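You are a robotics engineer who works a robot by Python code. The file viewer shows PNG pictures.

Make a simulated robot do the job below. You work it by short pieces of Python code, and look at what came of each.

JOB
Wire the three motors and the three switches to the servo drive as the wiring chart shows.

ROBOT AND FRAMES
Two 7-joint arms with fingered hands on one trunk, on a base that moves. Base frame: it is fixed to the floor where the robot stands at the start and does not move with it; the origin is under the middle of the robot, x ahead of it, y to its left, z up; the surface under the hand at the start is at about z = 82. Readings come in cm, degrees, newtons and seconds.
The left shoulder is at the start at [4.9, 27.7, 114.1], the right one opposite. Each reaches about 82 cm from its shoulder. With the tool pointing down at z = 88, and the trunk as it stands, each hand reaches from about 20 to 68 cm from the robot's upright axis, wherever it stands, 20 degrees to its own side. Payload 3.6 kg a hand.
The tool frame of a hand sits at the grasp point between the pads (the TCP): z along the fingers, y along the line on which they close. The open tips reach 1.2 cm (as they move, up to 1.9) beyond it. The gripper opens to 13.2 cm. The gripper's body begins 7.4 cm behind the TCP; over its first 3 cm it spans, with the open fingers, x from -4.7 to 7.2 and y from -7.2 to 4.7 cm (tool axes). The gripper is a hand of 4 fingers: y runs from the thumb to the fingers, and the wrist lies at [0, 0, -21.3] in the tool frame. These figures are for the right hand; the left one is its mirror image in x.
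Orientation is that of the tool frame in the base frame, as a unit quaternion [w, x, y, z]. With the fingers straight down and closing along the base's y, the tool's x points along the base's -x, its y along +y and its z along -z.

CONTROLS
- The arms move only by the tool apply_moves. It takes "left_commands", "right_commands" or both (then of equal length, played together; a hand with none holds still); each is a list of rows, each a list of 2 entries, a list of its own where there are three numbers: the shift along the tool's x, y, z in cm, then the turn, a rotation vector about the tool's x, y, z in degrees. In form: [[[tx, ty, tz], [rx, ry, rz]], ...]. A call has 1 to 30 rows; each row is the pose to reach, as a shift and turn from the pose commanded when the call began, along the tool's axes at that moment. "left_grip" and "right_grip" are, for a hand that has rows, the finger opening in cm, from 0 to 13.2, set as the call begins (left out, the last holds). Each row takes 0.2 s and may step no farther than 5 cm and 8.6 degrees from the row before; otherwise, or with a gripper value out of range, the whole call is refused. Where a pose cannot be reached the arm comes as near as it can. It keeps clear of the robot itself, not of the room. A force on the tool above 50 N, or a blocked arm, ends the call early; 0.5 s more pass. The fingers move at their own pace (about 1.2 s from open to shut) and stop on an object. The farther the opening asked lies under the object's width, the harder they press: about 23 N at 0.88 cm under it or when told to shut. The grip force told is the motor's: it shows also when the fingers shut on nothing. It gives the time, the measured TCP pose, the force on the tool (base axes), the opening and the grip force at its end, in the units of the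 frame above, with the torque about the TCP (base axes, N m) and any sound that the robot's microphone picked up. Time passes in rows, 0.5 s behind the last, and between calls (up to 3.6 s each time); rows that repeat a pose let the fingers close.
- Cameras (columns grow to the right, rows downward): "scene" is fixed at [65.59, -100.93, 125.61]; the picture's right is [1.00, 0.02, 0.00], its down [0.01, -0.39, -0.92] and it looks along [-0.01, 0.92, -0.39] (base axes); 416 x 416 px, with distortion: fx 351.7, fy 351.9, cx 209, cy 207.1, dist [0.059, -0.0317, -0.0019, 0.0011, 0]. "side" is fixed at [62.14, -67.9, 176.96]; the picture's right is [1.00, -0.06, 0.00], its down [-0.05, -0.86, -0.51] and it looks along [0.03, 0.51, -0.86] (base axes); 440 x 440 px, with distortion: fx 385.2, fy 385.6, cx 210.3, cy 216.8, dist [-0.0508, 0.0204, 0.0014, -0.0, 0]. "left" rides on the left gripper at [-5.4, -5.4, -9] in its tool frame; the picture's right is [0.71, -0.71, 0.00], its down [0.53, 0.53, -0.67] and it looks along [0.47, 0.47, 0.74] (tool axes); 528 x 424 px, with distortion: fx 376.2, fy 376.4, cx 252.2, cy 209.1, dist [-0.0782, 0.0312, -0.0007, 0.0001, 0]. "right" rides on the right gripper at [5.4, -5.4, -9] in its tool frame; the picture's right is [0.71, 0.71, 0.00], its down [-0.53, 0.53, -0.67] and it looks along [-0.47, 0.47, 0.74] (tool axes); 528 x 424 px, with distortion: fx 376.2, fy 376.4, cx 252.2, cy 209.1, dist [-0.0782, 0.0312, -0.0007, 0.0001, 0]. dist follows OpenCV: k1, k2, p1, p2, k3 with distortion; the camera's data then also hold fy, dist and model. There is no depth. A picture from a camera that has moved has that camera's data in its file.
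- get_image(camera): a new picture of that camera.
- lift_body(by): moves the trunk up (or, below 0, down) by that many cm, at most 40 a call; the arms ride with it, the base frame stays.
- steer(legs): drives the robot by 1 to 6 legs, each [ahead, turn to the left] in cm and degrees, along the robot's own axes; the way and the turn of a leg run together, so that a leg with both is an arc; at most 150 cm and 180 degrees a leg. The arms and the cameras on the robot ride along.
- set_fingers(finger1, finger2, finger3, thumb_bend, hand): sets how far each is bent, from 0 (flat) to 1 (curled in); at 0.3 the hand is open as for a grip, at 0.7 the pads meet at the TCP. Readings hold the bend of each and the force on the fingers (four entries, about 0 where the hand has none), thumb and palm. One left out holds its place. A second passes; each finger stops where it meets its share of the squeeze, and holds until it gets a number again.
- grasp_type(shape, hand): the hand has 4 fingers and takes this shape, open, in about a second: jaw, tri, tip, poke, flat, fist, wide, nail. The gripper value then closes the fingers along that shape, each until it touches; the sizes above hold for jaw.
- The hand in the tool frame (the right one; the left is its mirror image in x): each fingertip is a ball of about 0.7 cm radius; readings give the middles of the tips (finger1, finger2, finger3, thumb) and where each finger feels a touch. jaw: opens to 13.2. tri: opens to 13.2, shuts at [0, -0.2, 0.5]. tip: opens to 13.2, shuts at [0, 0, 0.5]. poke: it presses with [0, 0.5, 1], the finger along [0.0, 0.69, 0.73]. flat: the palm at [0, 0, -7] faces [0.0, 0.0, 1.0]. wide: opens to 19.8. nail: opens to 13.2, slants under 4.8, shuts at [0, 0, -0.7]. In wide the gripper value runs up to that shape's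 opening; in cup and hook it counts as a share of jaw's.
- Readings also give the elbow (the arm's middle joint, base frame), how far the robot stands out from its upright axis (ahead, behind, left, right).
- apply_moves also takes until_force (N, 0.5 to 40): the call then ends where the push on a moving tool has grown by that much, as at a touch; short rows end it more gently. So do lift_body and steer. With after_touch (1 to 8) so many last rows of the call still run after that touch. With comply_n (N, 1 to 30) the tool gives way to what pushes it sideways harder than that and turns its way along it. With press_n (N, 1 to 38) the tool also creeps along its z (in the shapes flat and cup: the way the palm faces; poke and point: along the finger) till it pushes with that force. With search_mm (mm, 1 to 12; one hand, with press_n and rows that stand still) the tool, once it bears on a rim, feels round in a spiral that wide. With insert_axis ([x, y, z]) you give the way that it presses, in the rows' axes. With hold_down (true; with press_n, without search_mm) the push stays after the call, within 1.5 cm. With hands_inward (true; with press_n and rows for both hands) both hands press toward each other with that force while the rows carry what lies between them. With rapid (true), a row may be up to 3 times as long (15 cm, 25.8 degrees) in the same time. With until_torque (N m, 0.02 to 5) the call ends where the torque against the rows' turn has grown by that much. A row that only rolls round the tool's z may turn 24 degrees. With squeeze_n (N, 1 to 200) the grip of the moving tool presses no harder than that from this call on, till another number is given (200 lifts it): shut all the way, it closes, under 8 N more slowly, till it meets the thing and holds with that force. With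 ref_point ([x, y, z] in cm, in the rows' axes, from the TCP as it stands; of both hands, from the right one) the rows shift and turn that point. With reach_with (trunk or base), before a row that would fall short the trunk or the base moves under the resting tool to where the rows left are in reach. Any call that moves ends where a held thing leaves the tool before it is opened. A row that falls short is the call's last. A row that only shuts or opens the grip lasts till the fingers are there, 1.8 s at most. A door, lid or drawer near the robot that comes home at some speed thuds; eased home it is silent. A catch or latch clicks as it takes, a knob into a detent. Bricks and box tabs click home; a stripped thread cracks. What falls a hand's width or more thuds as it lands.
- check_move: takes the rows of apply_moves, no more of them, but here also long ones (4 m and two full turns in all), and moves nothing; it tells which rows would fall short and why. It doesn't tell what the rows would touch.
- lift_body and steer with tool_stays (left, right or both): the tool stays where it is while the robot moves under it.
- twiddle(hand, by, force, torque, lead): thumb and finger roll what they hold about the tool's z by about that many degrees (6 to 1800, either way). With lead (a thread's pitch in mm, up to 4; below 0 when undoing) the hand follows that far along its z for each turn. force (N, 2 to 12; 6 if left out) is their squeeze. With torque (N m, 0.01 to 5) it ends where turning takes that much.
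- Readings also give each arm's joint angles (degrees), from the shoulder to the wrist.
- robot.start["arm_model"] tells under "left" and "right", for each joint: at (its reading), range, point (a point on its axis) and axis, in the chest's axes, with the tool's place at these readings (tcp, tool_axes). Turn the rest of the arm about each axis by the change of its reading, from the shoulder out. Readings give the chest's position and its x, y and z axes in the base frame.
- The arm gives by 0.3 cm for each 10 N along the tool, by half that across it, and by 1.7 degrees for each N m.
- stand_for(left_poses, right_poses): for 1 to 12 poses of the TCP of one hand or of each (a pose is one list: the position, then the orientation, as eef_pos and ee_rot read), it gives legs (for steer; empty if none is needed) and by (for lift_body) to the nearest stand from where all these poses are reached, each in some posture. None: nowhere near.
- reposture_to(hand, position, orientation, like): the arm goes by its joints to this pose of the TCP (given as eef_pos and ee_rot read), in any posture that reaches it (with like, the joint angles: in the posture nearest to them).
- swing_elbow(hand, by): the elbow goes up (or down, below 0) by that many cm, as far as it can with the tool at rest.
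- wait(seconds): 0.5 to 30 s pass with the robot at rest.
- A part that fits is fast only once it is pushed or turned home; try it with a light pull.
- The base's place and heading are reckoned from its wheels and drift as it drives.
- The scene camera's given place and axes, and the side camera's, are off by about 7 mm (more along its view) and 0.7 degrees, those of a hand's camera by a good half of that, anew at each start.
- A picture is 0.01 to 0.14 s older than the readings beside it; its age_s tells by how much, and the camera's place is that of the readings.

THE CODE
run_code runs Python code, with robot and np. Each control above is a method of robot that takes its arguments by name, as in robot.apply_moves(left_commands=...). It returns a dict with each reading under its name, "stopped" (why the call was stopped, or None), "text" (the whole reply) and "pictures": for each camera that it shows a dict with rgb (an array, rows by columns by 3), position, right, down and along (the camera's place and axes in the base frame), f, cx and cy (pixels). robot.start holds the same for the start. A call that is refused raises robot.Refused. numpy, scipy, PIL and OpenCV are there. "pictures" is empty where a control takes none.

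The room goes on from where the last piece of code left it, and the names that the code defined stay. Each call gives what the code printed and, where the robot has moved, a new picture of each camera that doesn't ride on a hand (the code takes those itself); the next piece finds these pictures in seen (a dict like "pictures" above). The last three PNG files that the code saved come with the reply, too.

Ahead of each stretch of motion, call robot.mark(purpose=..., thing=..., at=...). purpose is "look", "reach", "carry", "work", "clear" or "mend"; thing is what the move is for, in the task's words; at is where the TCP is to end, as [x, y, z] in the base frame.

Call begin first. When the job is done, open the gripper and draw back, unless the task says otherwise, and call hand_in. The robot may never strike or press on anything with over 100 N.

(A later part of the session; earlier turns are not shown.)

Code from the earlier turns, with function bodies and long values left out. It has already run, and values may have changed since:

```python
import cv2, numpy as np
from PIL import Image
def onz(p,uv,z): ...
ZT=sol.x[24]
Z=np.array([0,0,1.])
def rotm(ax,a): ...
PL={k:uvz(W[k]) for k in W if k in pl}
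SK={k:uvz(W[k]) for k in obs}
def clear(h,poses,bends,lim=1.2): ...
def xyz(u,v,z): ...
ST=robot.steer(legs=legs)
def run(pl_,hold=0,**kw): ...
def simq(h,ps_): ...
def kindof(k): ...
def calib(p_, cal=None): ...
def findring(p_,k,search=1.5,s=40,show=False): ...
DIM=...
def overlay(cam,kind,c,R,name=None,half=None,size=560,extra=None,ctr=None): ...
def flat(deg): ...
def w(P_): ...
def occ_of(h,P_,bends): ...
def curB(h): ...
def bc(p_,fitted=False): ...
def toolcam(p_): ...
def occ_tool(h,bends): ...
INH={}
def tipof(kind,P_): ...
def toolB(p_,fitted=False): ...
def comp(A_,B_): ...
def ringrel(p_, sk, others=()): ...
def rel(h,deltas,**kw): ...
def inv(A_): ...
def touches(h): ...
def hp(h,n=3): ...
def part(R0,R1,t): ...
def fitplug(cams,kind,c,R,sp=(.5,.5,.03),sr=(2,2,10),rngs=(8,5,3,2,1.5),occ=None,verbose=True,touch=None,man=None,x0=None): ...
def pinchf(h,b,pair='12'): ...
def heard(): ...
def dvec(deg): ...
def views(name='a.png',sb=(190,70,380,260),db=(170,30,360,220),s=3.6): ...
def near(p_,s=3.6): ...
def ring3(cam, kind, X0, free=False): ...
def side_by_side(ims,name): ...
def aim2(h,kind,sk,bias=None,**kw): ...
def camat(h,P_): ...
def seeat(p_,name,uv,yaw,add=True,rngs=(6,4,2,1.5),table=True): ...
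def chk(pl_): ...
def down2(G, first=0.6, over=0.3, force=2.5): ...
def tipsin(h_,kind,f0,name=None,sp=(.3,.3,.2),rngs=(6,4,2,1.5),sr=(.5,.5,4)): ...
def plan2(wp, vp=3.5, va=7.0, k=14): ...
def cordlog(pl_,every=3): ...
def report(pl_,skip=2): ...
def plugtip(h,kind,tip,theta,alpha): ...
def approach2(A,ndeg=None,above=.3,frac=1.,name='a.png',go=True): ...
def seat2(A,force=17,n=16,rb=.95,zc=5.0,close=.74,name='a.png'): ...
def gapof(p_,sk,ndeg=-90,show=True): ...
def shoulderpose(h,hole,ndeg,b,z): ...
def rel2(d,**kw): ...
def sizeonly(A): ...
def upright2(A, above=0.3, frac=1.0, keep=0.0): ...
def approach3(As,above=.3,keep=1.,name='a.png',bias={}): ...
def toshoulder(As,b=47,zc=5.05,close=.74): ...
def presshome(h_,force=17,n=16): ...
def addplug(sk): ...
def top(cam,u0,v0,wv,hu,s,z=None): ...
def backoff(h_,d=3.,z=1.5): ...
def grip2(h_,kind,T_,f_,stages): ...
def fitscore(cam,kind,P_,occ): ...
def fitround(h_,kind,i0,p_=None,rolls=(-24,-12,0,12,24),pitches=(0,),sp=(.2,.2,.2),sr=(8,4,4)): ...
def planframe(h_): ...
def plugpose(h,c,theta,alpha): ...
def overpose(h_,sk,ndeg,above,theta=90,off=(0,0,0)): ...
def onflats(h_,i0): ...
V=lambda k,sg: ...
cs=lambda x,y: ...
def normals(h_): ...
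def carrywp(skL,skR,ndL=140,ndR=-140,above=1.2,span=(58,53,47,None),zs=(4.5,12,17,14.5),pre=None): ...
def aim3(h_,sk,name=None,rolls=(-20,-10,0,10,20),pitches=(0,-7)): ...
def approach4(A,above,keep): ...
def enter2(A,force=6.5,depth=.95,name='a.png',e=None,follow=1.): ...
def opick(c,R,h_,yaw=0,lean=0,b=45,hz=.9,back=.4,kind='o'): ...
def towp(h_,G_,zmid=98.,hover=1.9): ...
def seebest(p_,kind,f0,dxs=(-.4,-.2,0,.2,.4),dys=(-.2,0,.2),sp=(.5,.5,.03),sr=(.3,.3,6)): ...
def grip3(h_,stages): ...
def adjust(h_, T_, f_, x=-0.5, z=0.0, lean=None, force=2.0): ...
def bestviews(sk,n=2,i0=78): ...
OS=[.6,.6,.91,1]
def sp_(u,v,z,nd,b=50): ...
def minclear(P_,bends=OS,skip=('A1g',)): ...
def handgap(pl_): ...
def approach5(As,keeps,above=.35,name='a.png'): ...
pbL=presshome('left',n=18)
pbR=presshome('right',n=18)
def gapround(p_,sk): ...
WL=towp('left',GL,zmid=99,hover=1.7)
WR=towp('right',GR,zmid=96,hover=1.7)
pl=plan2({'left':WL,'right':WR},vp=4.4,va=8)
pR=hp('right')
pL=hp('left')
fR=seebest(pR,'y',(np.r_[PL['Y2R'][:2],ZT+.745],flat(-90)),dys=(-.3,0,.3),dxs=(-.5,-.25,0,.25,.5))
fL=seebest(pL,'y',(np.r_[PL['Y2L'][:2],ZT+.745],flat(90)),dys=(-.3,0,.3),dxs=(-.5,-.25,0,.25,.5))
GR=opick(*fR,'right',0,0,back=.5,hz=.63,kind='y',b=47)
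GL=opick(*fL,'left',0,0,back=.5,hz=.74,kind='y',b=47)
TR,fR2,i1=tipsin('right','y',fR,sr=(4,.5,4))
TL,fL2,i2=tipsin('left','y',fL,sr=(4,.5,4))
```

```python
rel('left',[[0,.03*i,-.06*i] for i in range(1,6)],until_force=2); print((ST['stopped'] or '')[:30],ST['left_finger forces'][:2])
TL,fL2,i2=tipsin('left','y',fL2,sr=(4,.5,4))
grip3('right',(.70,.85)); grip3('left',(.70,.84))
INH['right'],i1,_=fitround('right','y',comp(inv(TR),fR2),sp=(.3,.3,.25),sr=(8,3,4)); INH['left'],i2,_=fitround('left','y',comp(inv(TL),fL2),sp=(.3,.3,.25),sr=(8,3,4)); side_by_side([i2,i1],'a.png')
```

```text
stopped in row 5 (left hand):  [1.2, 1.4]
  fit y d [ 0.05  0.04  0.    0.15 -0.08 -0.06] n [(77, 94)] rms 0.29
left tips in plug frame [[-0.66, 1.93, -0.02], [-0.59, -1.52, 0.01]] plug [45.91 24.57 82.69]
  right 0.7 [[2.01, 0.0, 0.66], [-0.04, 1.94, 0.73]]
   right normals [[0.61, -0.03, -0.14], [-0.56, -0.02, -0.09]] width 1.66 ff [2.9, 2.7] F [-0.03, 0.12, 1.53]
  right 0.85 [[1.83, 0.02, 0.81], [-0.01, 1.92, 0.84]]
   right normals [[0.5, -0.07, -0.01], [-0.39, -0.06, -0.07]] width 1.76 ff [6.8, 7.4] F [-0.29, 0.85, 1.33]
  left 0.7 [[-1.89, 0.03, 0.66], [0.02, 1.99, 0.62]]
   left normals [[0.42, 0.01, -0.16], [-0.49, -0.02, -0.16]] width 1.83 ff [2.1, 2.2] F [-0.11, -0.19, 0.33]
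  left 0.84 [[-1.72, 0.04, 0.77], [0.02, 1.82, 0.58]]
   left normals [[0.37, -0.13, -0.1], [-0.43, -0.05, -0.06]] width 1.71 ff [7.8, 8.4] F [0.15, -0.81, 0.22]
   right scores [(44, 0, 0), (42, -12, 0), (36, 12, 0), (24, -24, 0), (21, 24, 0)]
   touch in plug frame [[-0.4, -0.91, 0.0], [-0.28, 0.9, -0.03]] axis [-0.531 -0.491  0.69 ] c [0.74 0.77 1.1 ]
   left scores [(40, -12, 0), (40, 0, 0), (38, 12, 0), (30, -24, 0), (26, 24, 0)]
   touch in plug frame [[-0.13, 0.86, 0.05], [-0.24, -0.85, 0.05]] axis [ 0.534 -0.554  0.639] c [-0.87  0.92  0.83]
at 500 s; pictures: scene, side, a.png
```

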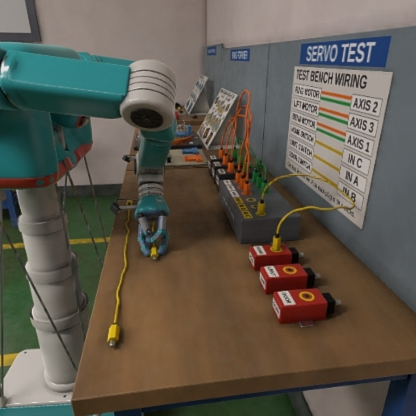

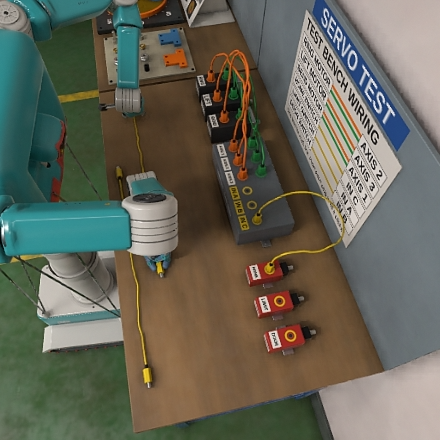

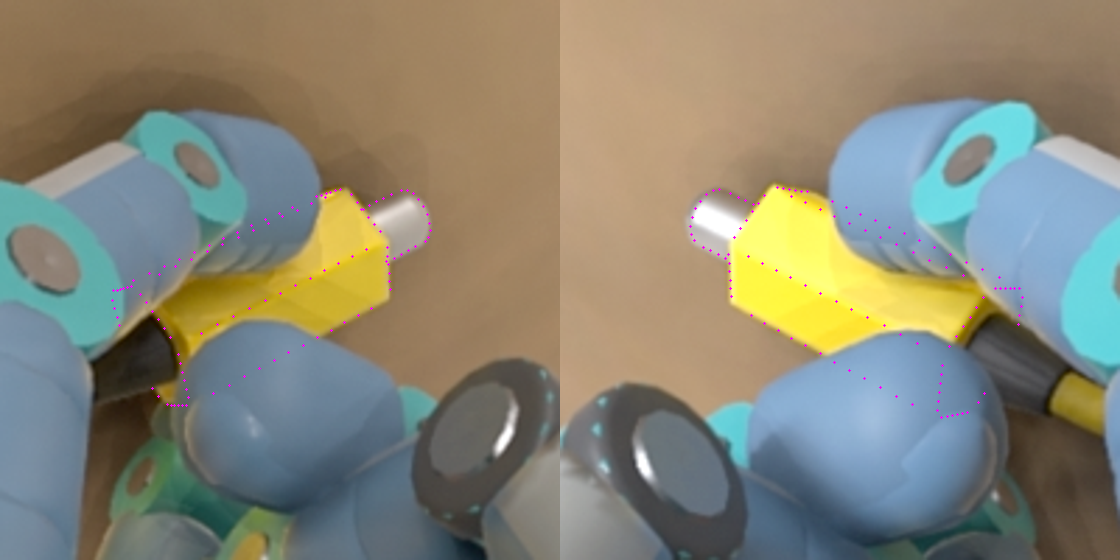

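```python
WL=[plugpose('left',[46,23.3,87.5],3,90),plugpose('left',[48,13,95],32,96),plugpose('left',[55,-5,100],65,108),plugpose('left',[66,-19.5,99],87,128),overpose('left','INB',140,3.4,off=(-.6,.5,0)),overpose('left','INB',140,1.2)]
WR=[plugpose('right',[46.1,-34.4,87.5],3,-90),plugpose('right',[48,-40,95],32,-97),plugpose('right',[55,-50,99],65,-112),plugpose('right',[66,-58,96.5],87,-138),overpose('right','DOOR',-152,3.4,off=(-.6,0,0)),overpose('right','DOOR',-152,1.2)]
pl=plan2({'left':WL,'right':WR}); report(pl,2); cordlog(pl); ok=chk(pl)
for h_,sk,nd in (('left','INB',140),('right','DOOR',-152)):
    for th in (90,100): print(h_,th,clear(h_,[w(overpose(h_,sk,nd,-.6,theta=th))],ST[h_+'_bend'],1.2))
```

```text
left rows 23 end q [ 69.  14. -72.  73.  30. -48.  98.] err 0.01 margin 7 elbow min z 109 end [ 50.  13. 109.]
   clear {}
right rows 23 end q [ 45.  63. -51.  60. 116. -40.  -6.] err 0.00 margin 19 elbow min z 112 end [ 31. -64. 112.]
   clear {}
   [46. 24. 84.] [ 46. -35.  84.] dist 54.1 angles [2. 2.] need 54.1
   [47. 20. 91.] [ 47. -36.  91.] dist 51.1 angles [14. 13.] need 51.1
   [48. 13. 95.] [ 48. -40.  95.] dist 49.0 angles [32. 33.] need 49.1
   [51.  4. 98.] [ 51. -45.  98.] dist 46.0 angles [52. 50.] need 46.7
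   [ 55.  -5. 100.] [ 55. -50.  99.] dist 43.1 angles [68. 66.] need 44.6
   [ 60. -13. 100.] [ 60. -55.  98.] dist 40.6 angles [82. 78.] need 43.1
   [ 67. -20.  99.] [ 67. -58.  96.] dist 37.9 angles [92. 85.] need 41.2
   [ 73. -25.  94.] [ 73. -60.  91.] dist 35.2 angles [95. 85.] need 38.7
   [ 73. -25.  93.] [ 73. -60.  90.] dist 35.0 angles [95. 85.] need 38.5
every row is in reach
left 90 {}
left 100 {('f3', 'drive'): 0.37, ('th', 'drive'): 0.78}
right 90 {}
right 100 {}
at 500 s; pictures: scene, side
```

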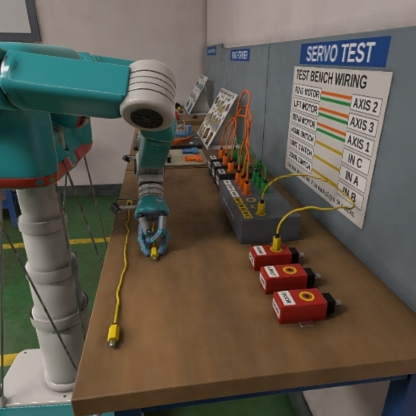

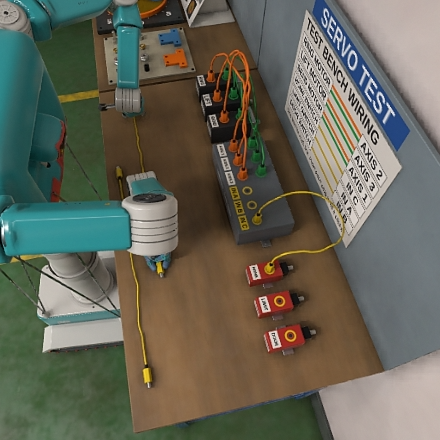

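```python
robot.mark(purpose='carry',thing='second yellow lead to IN B and DOOR switch',at=list(map(float,xyz(*WR[-1][0]))))
run(pl,hold=1); print(ST['stopped'],ST['left_contact_force'],ST['right_contact_force']); normals('left'); normals('right')
AL=aim3('left','INB',pitches=(0,-8,8)); AR=aim3('right','DOOR',pitches=(0,-8,8))
side_by_side([AL['im'],AR['im']],'a.png')
views('b.png',sb=(190,120,390,340),db=(200,130,380,360),s=2.9)
```

```text
None [-0.1, -0.5, 0.2] [0.1, 0.0, -0.1]
   left normals [[0.48, 0.18, -0.22], [0.01, -0.67, -0.16]] width 1.45 ff [6.6, 6.7] F None
   right normals [[0.33, -0.43, -0.1], [-0.19, 0.52, -0.03]] width 1.56 ff [5.5, 5.6] F None
   left scores [(42, 10, -8), (41, 0, -8), (33, 0, 0), (30, -20, -8), (27, -10, -8)]
   touch in plug frame [[-0.0, 0.7, 0.26], [-0.1, -0.74, 0.14]] axis [ 0.681 -0.597  0.425] c [-0.89  0.93  1.13]
  fit y d [ 0.01 -0.01 -0.02 -0.55 -0.43 -0.08] n [(59, 92)] rms 0.37
  ring INB [0.03 0.29 0.  ] n 63 r 1.116 rms 0.008
  tip-hole [-0.45  0.19  1.  ] by ring size [-0.28  0.2   0.87] axis [-0.148  0.232 -0.961] n [-0.75   0.608  0.262] ray [ 0.8   0.06 -0.6 ]
  touch in plug frame [[-0.01, 0.71, 0.29], [-0.11, -0.74, 0.15]]
  ring3 [-0.2   0.27  0.17] n 73 rms 0.005
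  corrected tip-hole [-0.23  0.2   0.83]
   right scores [(47, -10, -8), (47, 0, -8), (46, 10, -8), (46, 0, 0), (45, -10, 0)]
   touch in plug frame [[-0.28, -0.77, 0.1], [-0.33, 0.79, 0.13]] axis [-0.577 -0.579  0.576] c [0.8  0.84 1.2 ]
  fit y d [ 0.01  0.01 -0.    0.51 -0.12 -0.21] n [(59, 102)] rms 0.33
  ring DOOR [0.07 0.45 0.  ] n 65 r 1.114 rms 0.007
  tip-hole [-0.34 -0.64  1.06] by ring size [-0.21 -0.66  0.95] axis [-0.144 -0.042 -0.989] n [-0.855 -0.497  0.146] ray [ 0.74 -0.13 -0.66]
  touch in plug frame [[-0.28, -0.78, 0.12], [-0.34, 0.78, 0.13]]
  ring3 [-0.07  0.47  0.12] n 81 rms 0.007
  corrected tip-hole [-0.04 -0.69  0.79]
at 506 s; pictures: scene, side, a.png, b.png
```

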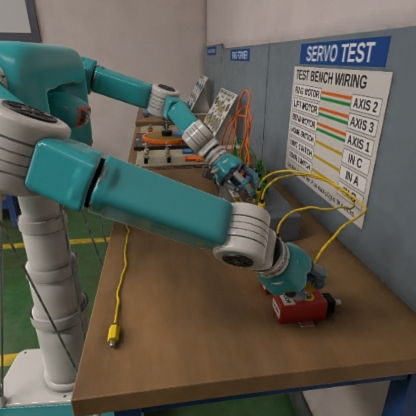

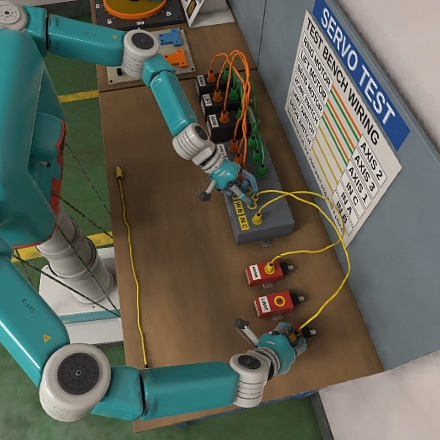

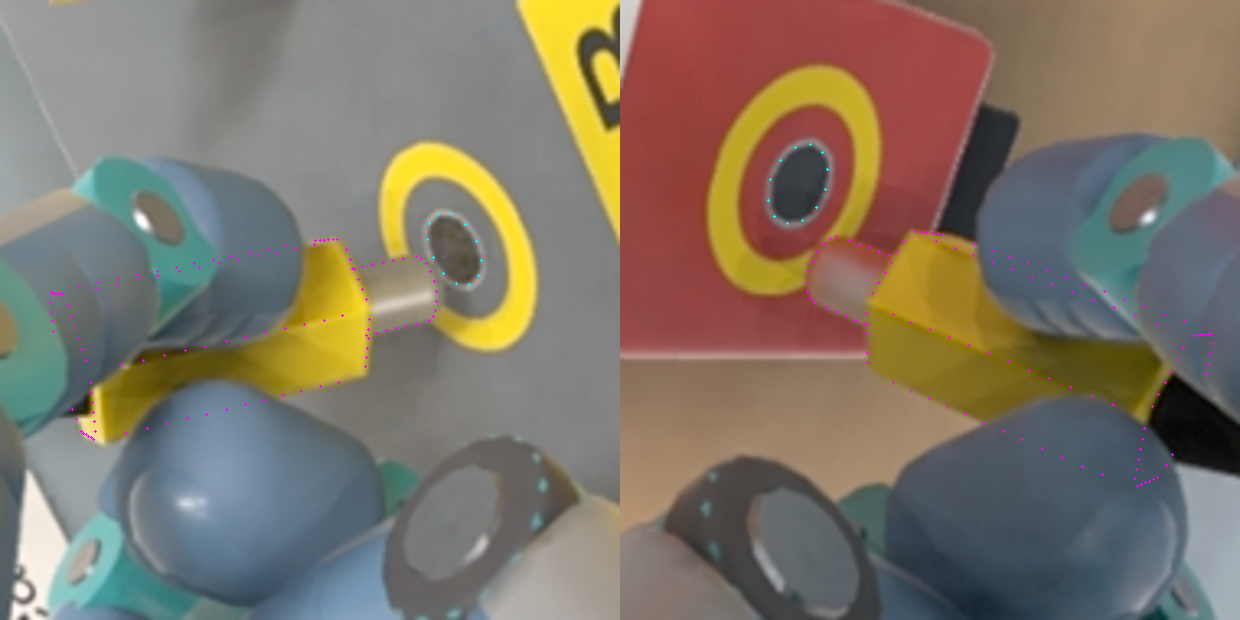

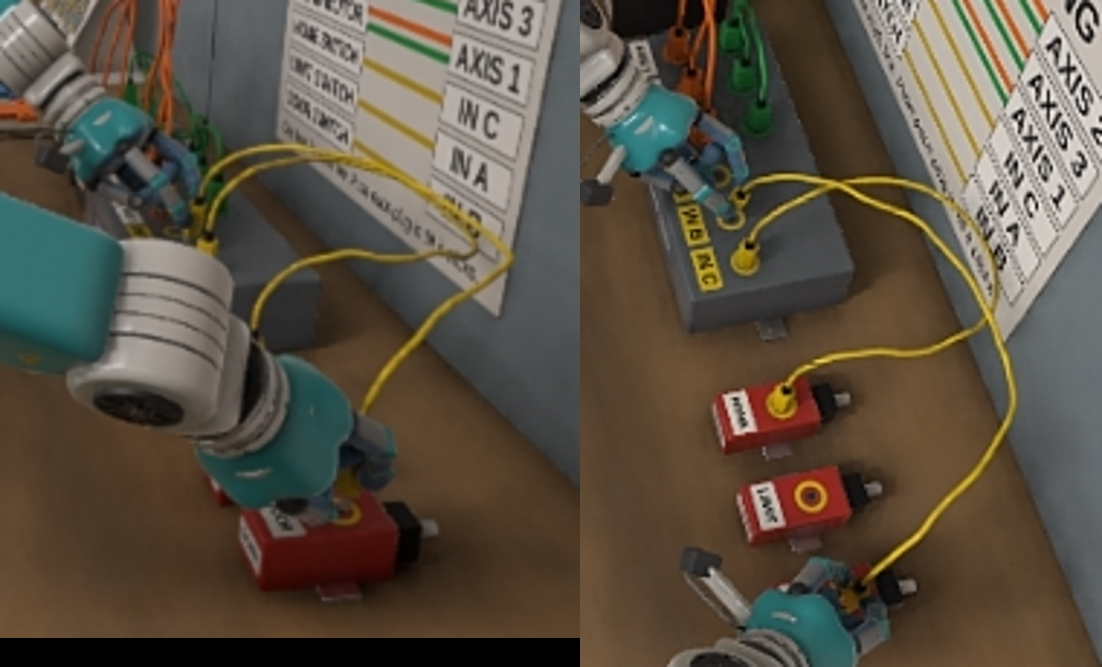

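```python
pinchf('left',.86); normals('left'); pinchf('right',.87); normals('right')
INH['left']=AL['i']; INH['right']=AR['i']
AL=aim3('left','INB',rolls=(0,),pitches=(0,-4)); AR=aim3('right','DOOR',rolls=(-6,6),pitches=(0,-4))
AL,AR=approach5([AL,AR],[9,3])
```

```text
left normals [[0.69, -0.1, -0.26], [-0.04, -0.41, -0.22]] width 1.48 ff [9.1, 9.2] F [0.25, 0.0, -0.2]
   right normals [[0.64, -0.01, -0.32], [0.22, 0.53, -0.17]] width 1.44 ff [6.7, 6.5] F [0.0, -0.1, -0.39]
   left scores [(47, 0, 0), (46, 0, -4)]
   touch in plug frame [[0.07, 0.77, 0.06], [-0.11, -0.68, 0.27]] axis [ 0.707 -0.565  0.424] c [-0.75  1.01  1.23]
  fit y d [ 0.   -0.   -0.01  0.47  0.07 -0.18] n [(66, 91)] rms 0.40
  ring INB [0.01 0.28 0.  ] n 62 r 1.114 rms 0.005
  tip-hole [-0.21  0.34  0.9 ] by ring size [-0.05  0.35  0.79] axis [-0.113  0.257 -0.96 ] n [-0.708  0.657  0.259] ray [ 0.8   0.06 -0.6 ]
  touch in plug frame [[0.06, 0.77, 0.06], [-0.11, -0.67, 0.28]]
  ring3 [-0.19  0.27  0.15] n 74 rms 0.005
  corrected tip-hole [-0.01  0.35  0.75]
   right scores [(46, -6, -4), (45, -6, 0), (45, 6, -4), (41, 6, 0)]
   touch in plug frame [[-0.12, -0.69, 0.05], [-0.32, 0.73, 0.21]] axis [-0.652 -0.627  0.426] c [0.76 0.81 1.41]
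  fit y d [ 0.01  0.01 -0.02  0.15 -0.43 -0.23] n [(62, 99)] rms 0.35
  ring DOOR [0.05 0.45 0.  ] n 64 r 1.112 rms 0.013
  tip-hole [-0.57 -0.84  0.95] by ring size [-0.46 -0.86  0.85] axis [-0.288 -0.142 -0.947] n [-0.814 -0.485  0.32 ] ray [ 0.74 -0.13 -0.66]
  touch in plug frame [[-0.13, -0.71, 0.07], [-0.33, 0.71, 0.23]]
  ring3 [-0.08  0.47  0.12] n 77 rms 0.006
  corrected tip-hole [-0.28 -0.89  0.69]
   left clear {('f3', 'drive'): 0.97} tool z [ 0.62 -0.55 -0.55]
   right clear {} tool z [ 0.77  0.43 -0.47]
   None [[-0.6, 0.3, -0.1], [-0.8, 0.9, -1.0]]
   left scores [(44, 0, -4), (43, 0, 0)]
   touch in plug frame [[0.11, 0.74, -0.03], [-0.0, -0.66, 0.28]] axis [ 0.708 -0.594  0.381] c [-0.78  1.01  1.24]
  fit y d [-0.    0.01 -0.    0.02 -0.19  0.14] n [(61, 91)] rms 0.40
  ring INB [-0.1   0.21  0.  ] n 62 r 1.107 rms 0.007
  tip-hole [-0.29 -0.03  0.47] by ring size [-0.22 -0.03  0.42] axis [-0.112  0.155 -0.982] n [-0.699  0.69   0.188] ray [ 0.84  0.02 -0.54]
  touch in plug frame [[0.11, 0.73, -0.03], [-0.0, -0.67, 0.28]]
  ring3 [-0.24  0.21  0.09] n 71 rms 0.006
  corrected tip-hole [-0.16 -0.03  0.38]
   right scores [(39, 0, 0), (39, 0, -4)]
   touch in plug frame [[-0.16, -0.72, 0.09], [-0.4, 0.67, 0.26]] axis [-0.65  -0.635  0.416] c [0.72 0.87 1.49]
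  fit y d [ 0.    0.01 -0.01 -0.02 -0.07 -0.05] n [(57, 98)] rms 0.36
  ring DOOR [-0.25  0.42  0.  ] n 62 r 1.096 rms 0.007
  tip-hole [-0.1  -0.15  0.47] by ring size [-0.13 -0.14  0.49] axis [-0.058 -0.022 -0.998] n [-0.871 -0.487  0.061] ray [ 0.87 -0.12 -0.48]
  touch in plug frame [[-0.16, -0.72, 0.09], [-0.41, 0.66, 0.27]]
  ring3 [-0.26  0.42  0.01] n 78 rms 0.010
  corrected tip-hole [ 0.11 -0.17  0.35]
at 510 s; pictures: scene, side, a.png
```

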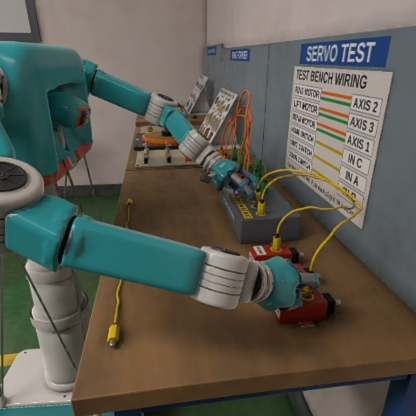

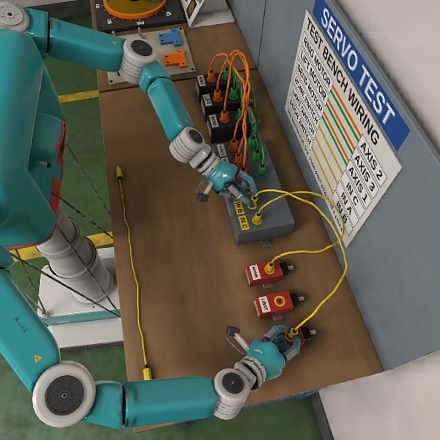

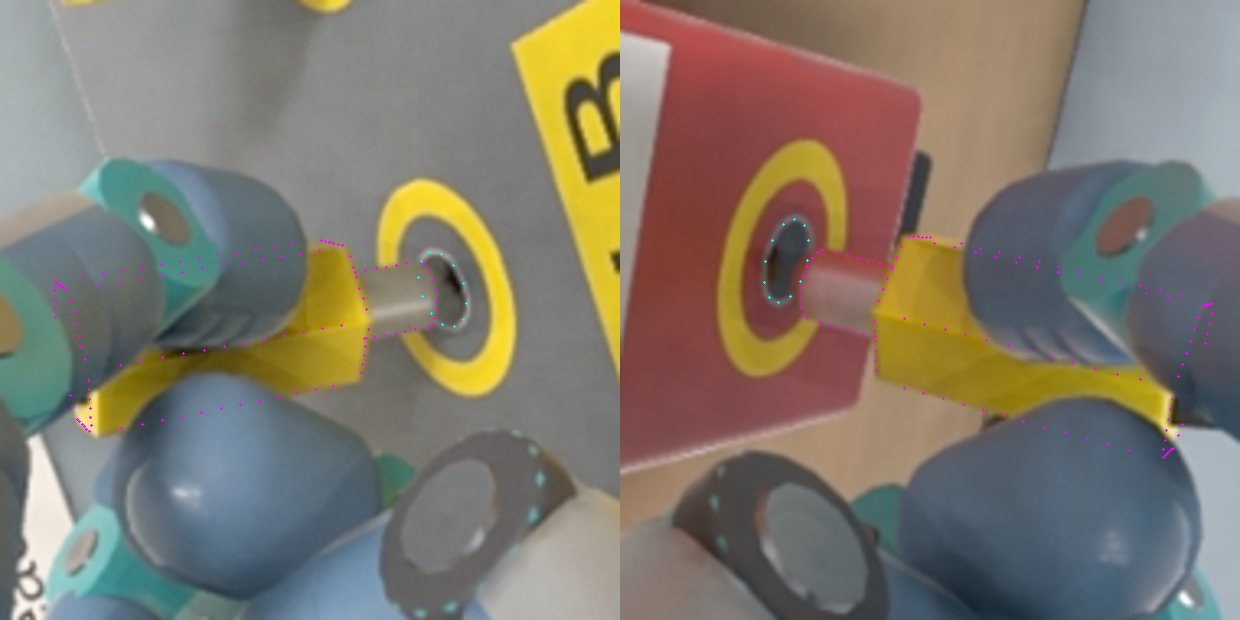

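```python
AR=enter2(AR,force=5.5,e=AR['e']-.05*AR['ray'],name=None)
INH['left']=AL['i']; AL=aim3('left','INB',rolls=(-16,-8,0,8,16),pitches=(0,)); sizeonly(AL)
side_by_side([AL['im'],AR['im']],'a.png')
```

```text
stop  of 15 F [0.3, 0.6, 5.1] ff [5.4, 5.7] went -0.77 gap was 0.38 []
   right scores [(39, 0, 0)]
   touch in plug frame [[-0.1, -0.76, 0.33], [-0.35, 0.73, 0.35]] axis [-0.674 -0.624  0.396] c [0.77 0.93 1.49]
  fit y d [ 0.   -0.   -0.01 -0.29 -0.1   0.25] n [(59, 100)] rms 0.37
  ring DOOR [0.27 0.46 0.  ] n 59 r 1.133 rms 0.013
  tip-hole [-0.61  0.09 -0.22] by ring size [-0.25  0.03 -0.38] axis [-0.058 -0.057 -0.997] n [-0.845 -0.529  0.08 ] ray [ 0.9  -0.14 -0.41]
  touch in plug frame [[-0.1, -0.76, 0.34], [-0.35, 0.73, 0.36]]
  ring3 [-0.19  0.53  0.21] n 73 rms 0.017
  corrected tip-hole [ 0.05 -0.02 -0.52]
   left scores [(44, -8, 0), (41, 0, 0), (41, -16, 0), (34, 8, 0), (33, 16, 0)]
   touch in plug frame [[0.11, 0.75, 0.05], [-0.1, -0.65, 0.3]] axis [ 0.711 -0.593  0.379] c [-0.79  1.    1.23]
  fit y d [ 0.    0.01 -0.01  0.43  0.   -0.56] n [(61, 92)] rms 0.41
  ring INB [-0.11  0.21  0.  ] n 62 r 1.106 rms 0.007
  tip-hole [-0.3  -0.01  0.49] by ring size [-0.24 -0.01  0.44] axis [-0.101  0.165 -0.981] n [-0.714  0.675  0.187] ray [ 0.84  0.02 -0.54]
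  touch in plug frame [[0.1, 0.74, 0.06], [-0.09, -0.66, 0.31]]
  ring3 [-0.24  0.21  0.08] n 70 rms 0.006
  corrected tip-hole [-0.18 -0.01  0.4 ]
  fit y d [ 0.01 -0.03 -0.02  0.23 -0.12  0.62] n [(58, 92)] rms 0.35
left size-only tip-hole [-0.17 -0.01  0.39] along ray 0.02 axis [-0.11   0.158 -0.981]
at 513 s; pictures: scene, side, a.png
```

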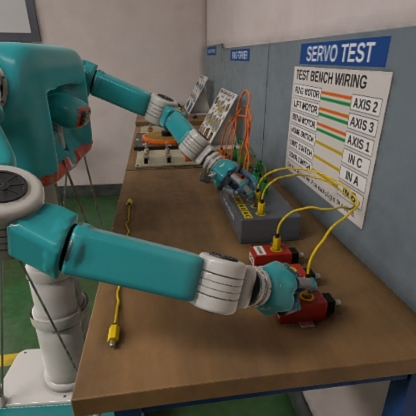

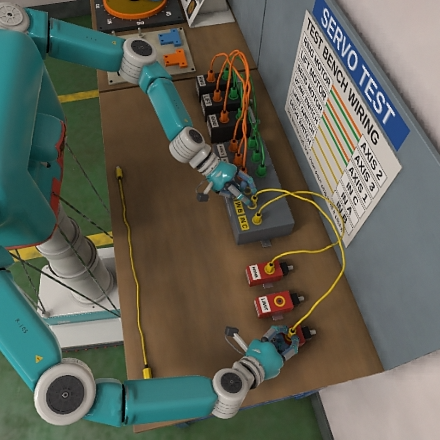

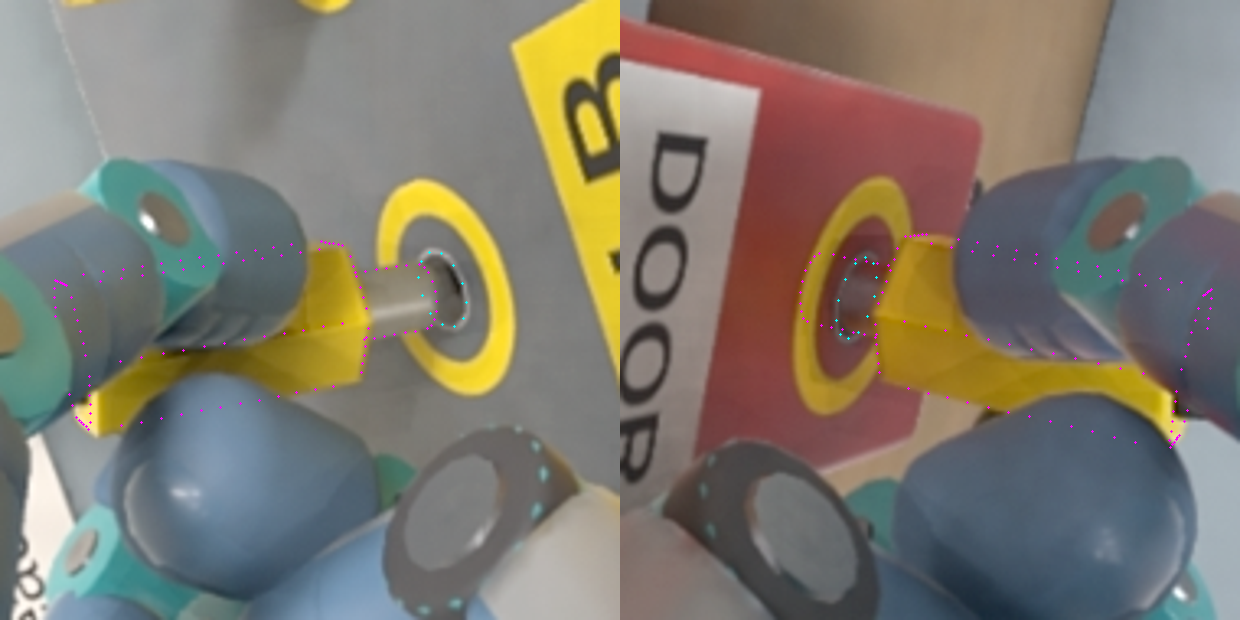

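```python
import inspect
robot.mark(purpose='work',thing='plug into IN B',at=list(map(float,xyz(*(AL['T'][0]-[0,0,1.0])))))
AL=enter2(AL,force=5.5)
AR=aim2('right','y','DOOR',prior=AR['i'],sp=(.06,.06,.06),sr=(2,1.5,1.5),rngs=(3,2,1.5),name=None)
```

```text
stop stopped in row 15 (left hand): the force on the tool changed by as muc of 15 F [-0.2, -0.8, 3.1] ff [8.6, 8.4] went -1.09 gap was 0.4 []
   left scores [(34, 0, 0), (34, 0, np.float64(5.565093514671256)), (30, 0, np.float64(11.130187029342512)), (27, 0, np.float64(-5.565093514671256))]
   touch in plug frame [[0.1, 0.75, 0.11], [-0.04, -0.7, 0.19]] axis [ 0.657 -0.602  0.454] c [-0.93  1.08  1.14]
  fit y d [-0.01  0.    0.01  0.41  0.12  0.29] n [(46, 88)] rms 0.35
  ring INB [-0.08  0.24  0.  ] n 52 r 1.096 rms 0.008
  tip-hole [-0.29  0.04 -0.43] by ring size [-0.34  0.04 -0.41] axis [-0.071  0.059 -0.996] n [-0.719  0.689  0.093] ray [ 0.88 -0.01 -0.48]
  touch in plug frame [[0.11, 0.75, 0.1], [-0.04, -0.71, 0.19]]
  ring3 [-0.18  0.25  0.05] n 59 rms 0.006
  corrected tip-hole [-0.19  0.04 -0.49]
  fit y d [-0.01 -0.    0.01 -0.51  0.46 -0.13] n [(57, 100)] rms 0.38
  ring DOOR [0.29 0.46 0.  ] n 59 r 1.134 rms 0.017
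  tip-hole [-0.62  0.1  -0.23] by ring size [-0.25  0.04 -0.39] axis [-0.052 -0.05  -0.997] n [-0.841 -0.537  0.071] ray [ 0.9  -0.14 -0.41]
  touch in plug frame [[-0.14, -0.81, 0.22], [-0.22, 0.7, 0.36]]
  ring3 [-0.19  0.54  0.22] n 72 rms 0.012
  corrected tip-hole [ 0.06 -0.01 -0.53]
at 516 s; pictures: scene, side, a.png
```

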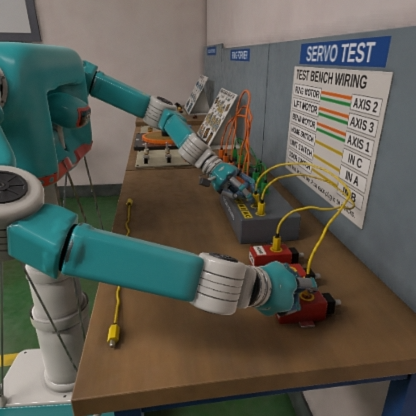

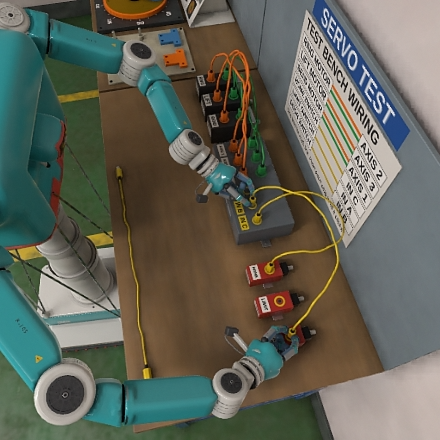

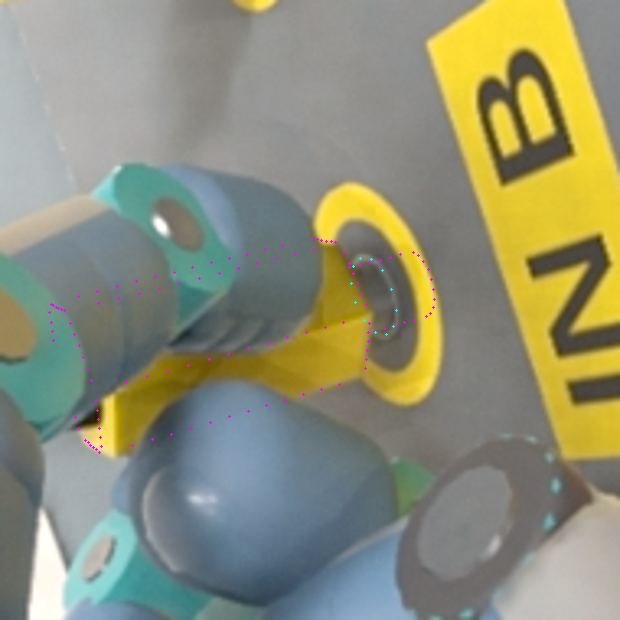

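```python
robot.mark(purpose='work',thing='plugs into IN B and DOOR',at=list(map(float,xyz(*(AL['T'][0]+[0,0,1.5])))))
pa=toshoulder([AL,AR],b=50,close=.76)
side_by_side([near(pa['left'],2) if False else Image.fromarray(pa['left']['rgb']),Image.fromarray(pa['right']['rgb'])],'a.png') if False else None
```

```text
left ndeg 140 shift [ 0.55 -0.2   2.68] turn 7.8
   right ndeg -152 shift [0.77 0.15 2.29] turn 12.4
   left closed [[-1.01, 0.0, 0.42], [0.03, 1.15, 0.4]] [3.7, 3.5, 0.0, 0.0] [0.14, -0.15, 0.4] []
   right closed [[0.87, 0.02, 0.38], [-0.05, 1.22, 0.34]] [5.1, 3.7, 0.0, 0.0] [-0.24, -0.13, 0.37] []
at 522 s; pictures: scene, side
```

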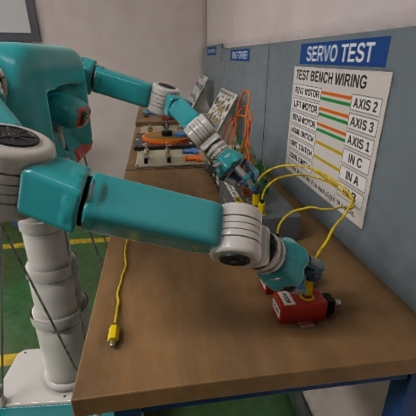

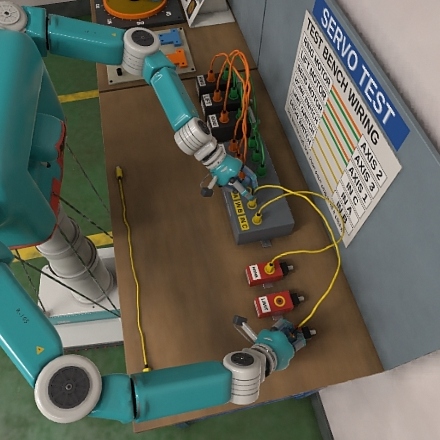

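```python
side_by_side([near(pa['left'],2.8),near(pa['right'],2.8)],'a.png')
```

```text
at 522 s; pictures: a.png
```

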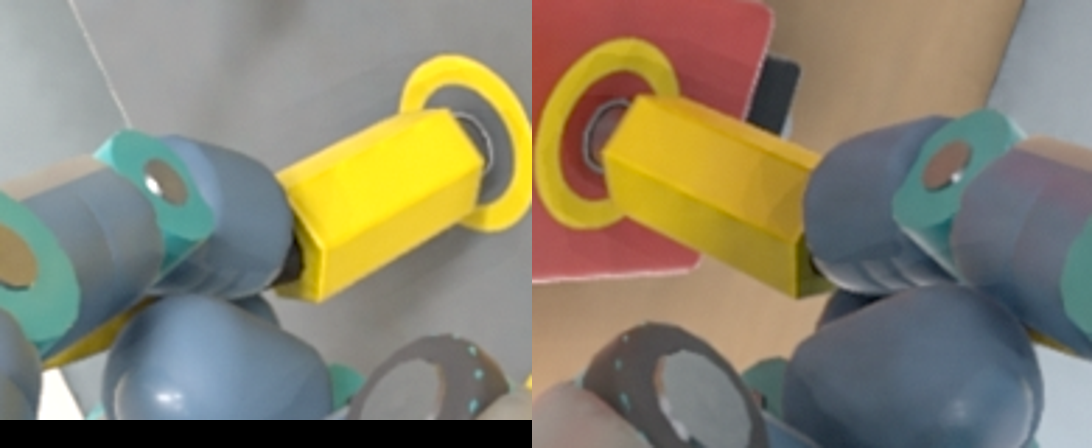

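```python
robot.mark(purpose='work',thing='press plug home in IN B',at=list(map(float,xyz(*(curB('left')[0]-[0,0,1.2])))))
p1=presshome('left',n=18)
robot.mark(purpose='work',thing='press plug home in DOOR switch',at=list(map(float,xyz(*(curB('right')[0]-[0,0,1.2])))))
p2=presshome('right',n=18)
side_by_side([near(p1,2.8),near(p2,2.8)],'a.png')
```

```text
left stop stopped in row 16 (l F [-1.4, 1.4, 4.2] ff [7.2, 5.3, 0.0, 0.1] tips [[-1.01, 0.0, 0.42], [0.03, 1.15, 0.4]] went -0.92 ['heard: snap']
   right stop stopped in row 12 (r F [-1.5, 0.5, 4.7] ff [9.1, 4.7, 0.1, 0.0] tips [[1.05, -0.01, 0.42], [0.01, 1.07, 0.39]] went -0.27 []
at 529 s; pictures: scene, side, a.png
```

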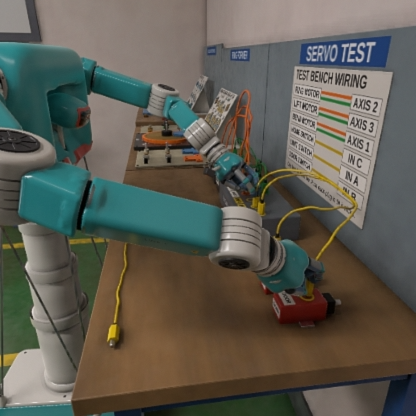

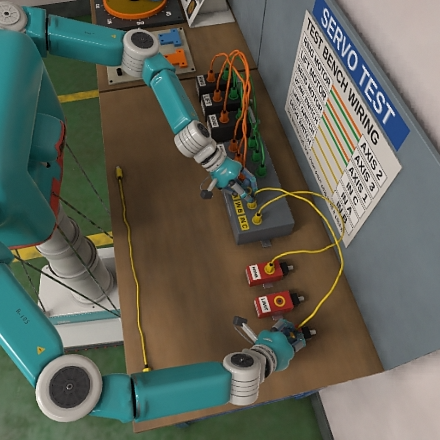

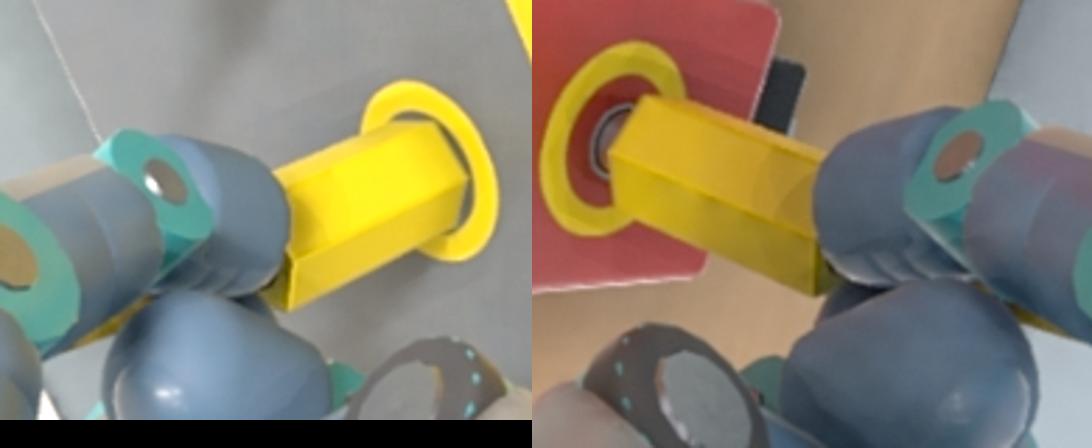

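```python
addplug('INB')
print(ST['text'][:2500])
views('b.png',(250,240,350,340),(240,290,330,380),5)
```

```text
t: 528.6
left_eef_pos: [75.39, -11.66, 92.38]
left_ee_rot: [0.417, 0.554, 0.719, 0.052]
left_contact_force: [-0.6, 0.5, 3.9]
left_torque: [-0.07, -0.07, -0.04]
left_width: 3.59
left_finger_force: 6.8
left_shape: fingers
left_bend: [0.69, 0.68, 0.91, 1.0]
left_finger forces: [6.6, 6.1, 0.0, 0.0, 0.0, 0.1]
left_fingertips: [[-1.01, 0.0, 0.42], [0.03, 1.15, 0.4], [-1.48, -0.02, -2.44], [-0.02, 2.53, -3.93]]
left_touch: [[-0.83, 0.0, 1.01], [-0.18, 0.87, 0.83], -, -]
left_joint angles: [74.1, 15.8, -78.8, 73.5, 34.6, -44.4, 103.5]
left_elbow: [48.1, 21.51, 112.03]
right_eef_pos: [81.7, -46.88, 89.95]
right_ee_rot: [0.025, 0.675, 0.599, 0.429]
right_contact_force: [-1.5, 0.5, 4.7]
right_torque: [0.09, -0.03, 0.01]
right_width: 3.65
right_finger_force: 8.0
right_shape: fingers
right_bend: [0.68, 0.68, 0.92, 1.0]
right_finger forces: [9.1, 4.7, 0.1, 0.0, 0.1, 0.0]
right_fingertips: [[1.05, -0.01, 0.42], [0.01, 1.07, 0.39], [1.59, 0.04, -2.54], [-0.05, 2.51, -3.93]]
right_touch: [[0.9, -0.09, 1.16], [0.43, 0.87, 1.01], -, -]
right_joint angles: [45.6, 64.9, -56.7, 62.9, 126.8, -32.9, -12.6]
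right_elbow: [41.21, -59.02, 112.58]
right joints allow a turn about the tool's z of: [200.0, -160.0]
trunk travel left (down, up): [-47.5, 20.0]
robot x, y, heading: [16.4, -7.74, 4.4]
stands out: [64.7, 26.0, 35.2, 60.3]
chest position: [16.56, -7.62, 119.76]
chest axes: [[0.9968, 0.0786, -0.0145], [-0.0786, 0.9969, -0.0004], [0.0144, 0.0016, 0.9999]]
stopped in row 12 (right hand): the force on the tool changed by as much as was asked; the commanded pose now lies on the row's line, as far along as the tool got
at 529 s; pictures: b.png
```

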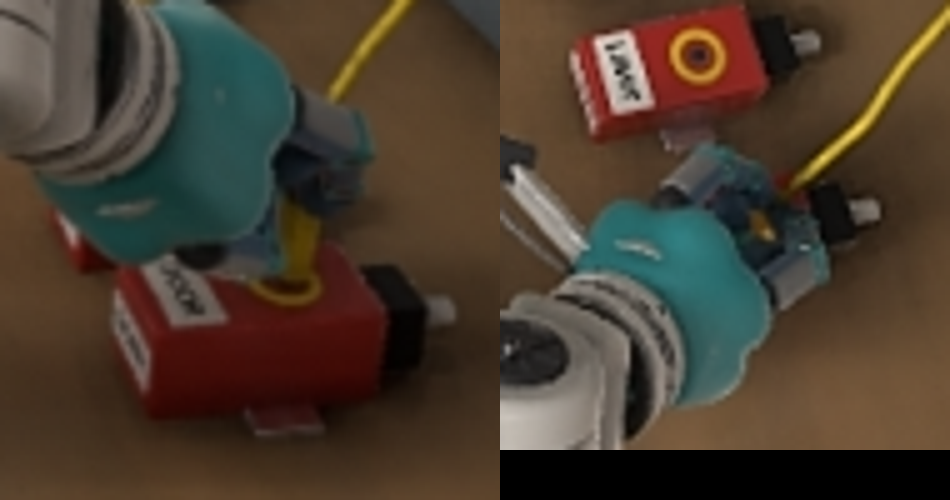

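```python
p2=hp('right'); T_=toolB(p2); cam=bc(p2)
X,d=ringrel(p2,'DOOR'); o_=ring3(cam,'y',X); print(o_['X'],o_['n'],o_['rms'], AR['hole'])
print(AR['pw'])
```

```text
ring DOOR [-0.06  0.32  0.  ] n 47 r 1.109 rms 0.006
[ 72.94311673 -59.75329987  86.02045782] 49 0.004479245503909907 [ 73.01748961 -59.58585929  86.05598209]
(array([ 73.00902648, -59.43464651,  88.14610528]), array([[-0.05206544,  0.53885415, -0.84078855],
       [-0.05017876, -0.8422786 , -0.53670182],
       [-0.99738221,  0.01424611,  0.07089264]]))
at 529 s; pictures: none, as the robot has not moved
```

```python
t_=toolcam(p2); occ=occ_tool('right',ST['right_bend']); hole=o_['X']; print(DIM['y'])
out=[]
for r_ in (-20,-10,0,10,20):
  for tx in (0,8):
    for dz in (.0,.3):
        R=rotm(np.array([0,1.,0]),np.radians(tx))@part(AR['pw'][1],AR['pw'][1],0)@rotm(np.array([1.,0,0]),np.radians(r_))
        c=hole+[0,0,-.5+dz]-R[:,0]*(DIM['y']['L']/2+DIM['y']['pl'])
        i0=comp(inv(T_),(c,R))
        i_=fitplug([t_],'y',*i0,sp=(.25,.2,.2),sr=(8,5,5),rngs=(9,6,4,2.5,1.5),occ=occ,verbose=False); out.append((fitscore(t_,'y',i_,occ),i_))
out.sort(key=lambda x:-x[0])
for s_,i_ in out[:6]:
    pw=comp(T_,i_); print(round(s_),pw[1][:,0].round(3),(tipof('y',pw)-hole).round(2))
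pw=comp(T_,out[0][1]); overlay(cam,'y',*pw,half=95,size=800,ctr=pw[0],name='a.png')
print((np.array([x for x in touches('right') if x])-out[0][1][0])@out[0][1][1])
```

```text
{'L': 3.0, 'R': 0.858, 'pl': 1.04, 'pr': 0.378}
64 [-0.081 -0.026 -0.996] [ 0.12 -0.04 -0.66]
64 [-0.082 -0.026 -0.996] [ 0.12 -0.04 -0.66]
64 [-0.083 -0.026 -0.996] [ 0.12 -0.04 -0.67]
63 [-0.059 -0.033 -0.998] [ 0.06 -0.03 -0.57]
63 [-0.057 -0.033 -0.998] [ 0.06 -0.03 -0.57]
62 [-0.056 -0.033 -0.998] [ 0.05 -0.03 -0.56]
[[-1.74690158 -0.79089331  0.15228696]
 [-2.13169393  0.21729057  0.1299239 ]]
at 529 s; pictures: a.png
```

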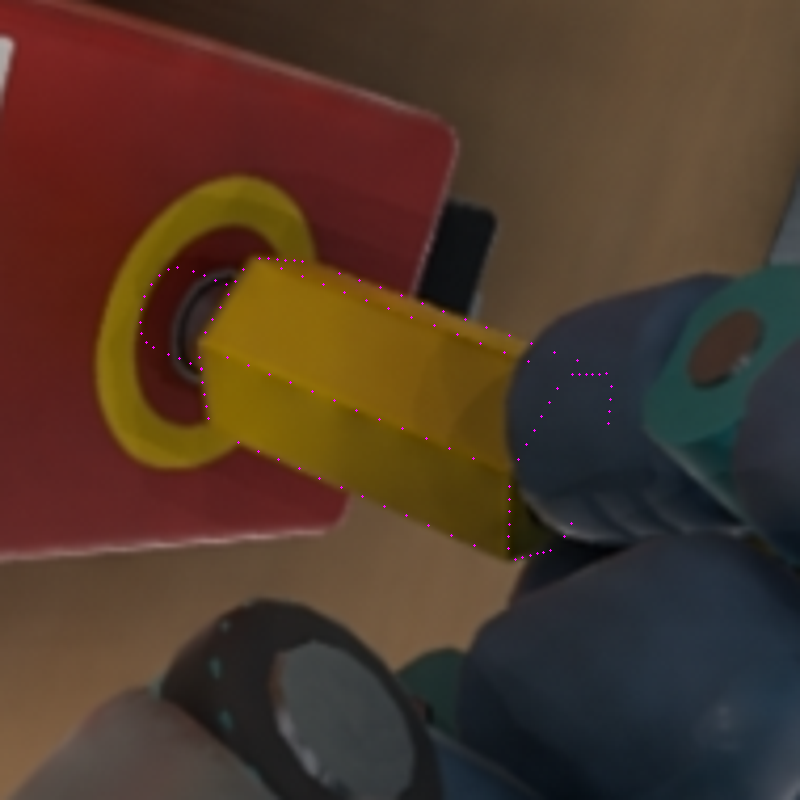

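```python
robot.mark(purpose='work',thing='press plug home in DOOR switch',at=list(map(float,xyz(*(curB('right')[0]-[.25,.1,.6])))))
z0=curB('right')[0][2]; sh=np.array([-.25,-.08,0])
rel('right',[sh*.5,sh]+[sh+[0,0,-.15*i] for i in range(1,15)],until_force=17)
h_='right'; print((ST['stopped'] or '')[:20],'F',ST[h_+'_contact_force'],'ff',ST[h_+'_finger forces'][:4],'tips',ST[h_+'_fingertips'][:2],'went',round(curB(h_)[0][2]-z0,2),heard())
p2=hp('right',1); near(p2,3.6).save('a.png')
```

```text
stopped in row 15 (r F [-1.6, 0.3, 5.9] ff [8.9, 4.6, 0.0, 0.0] tips [[0.96, 0.04, 0.53], [-0.03, 1.09, 0.5]] went -0.5 ['heard: snap']
at 532 s; pictures: scene, side, a.png
```

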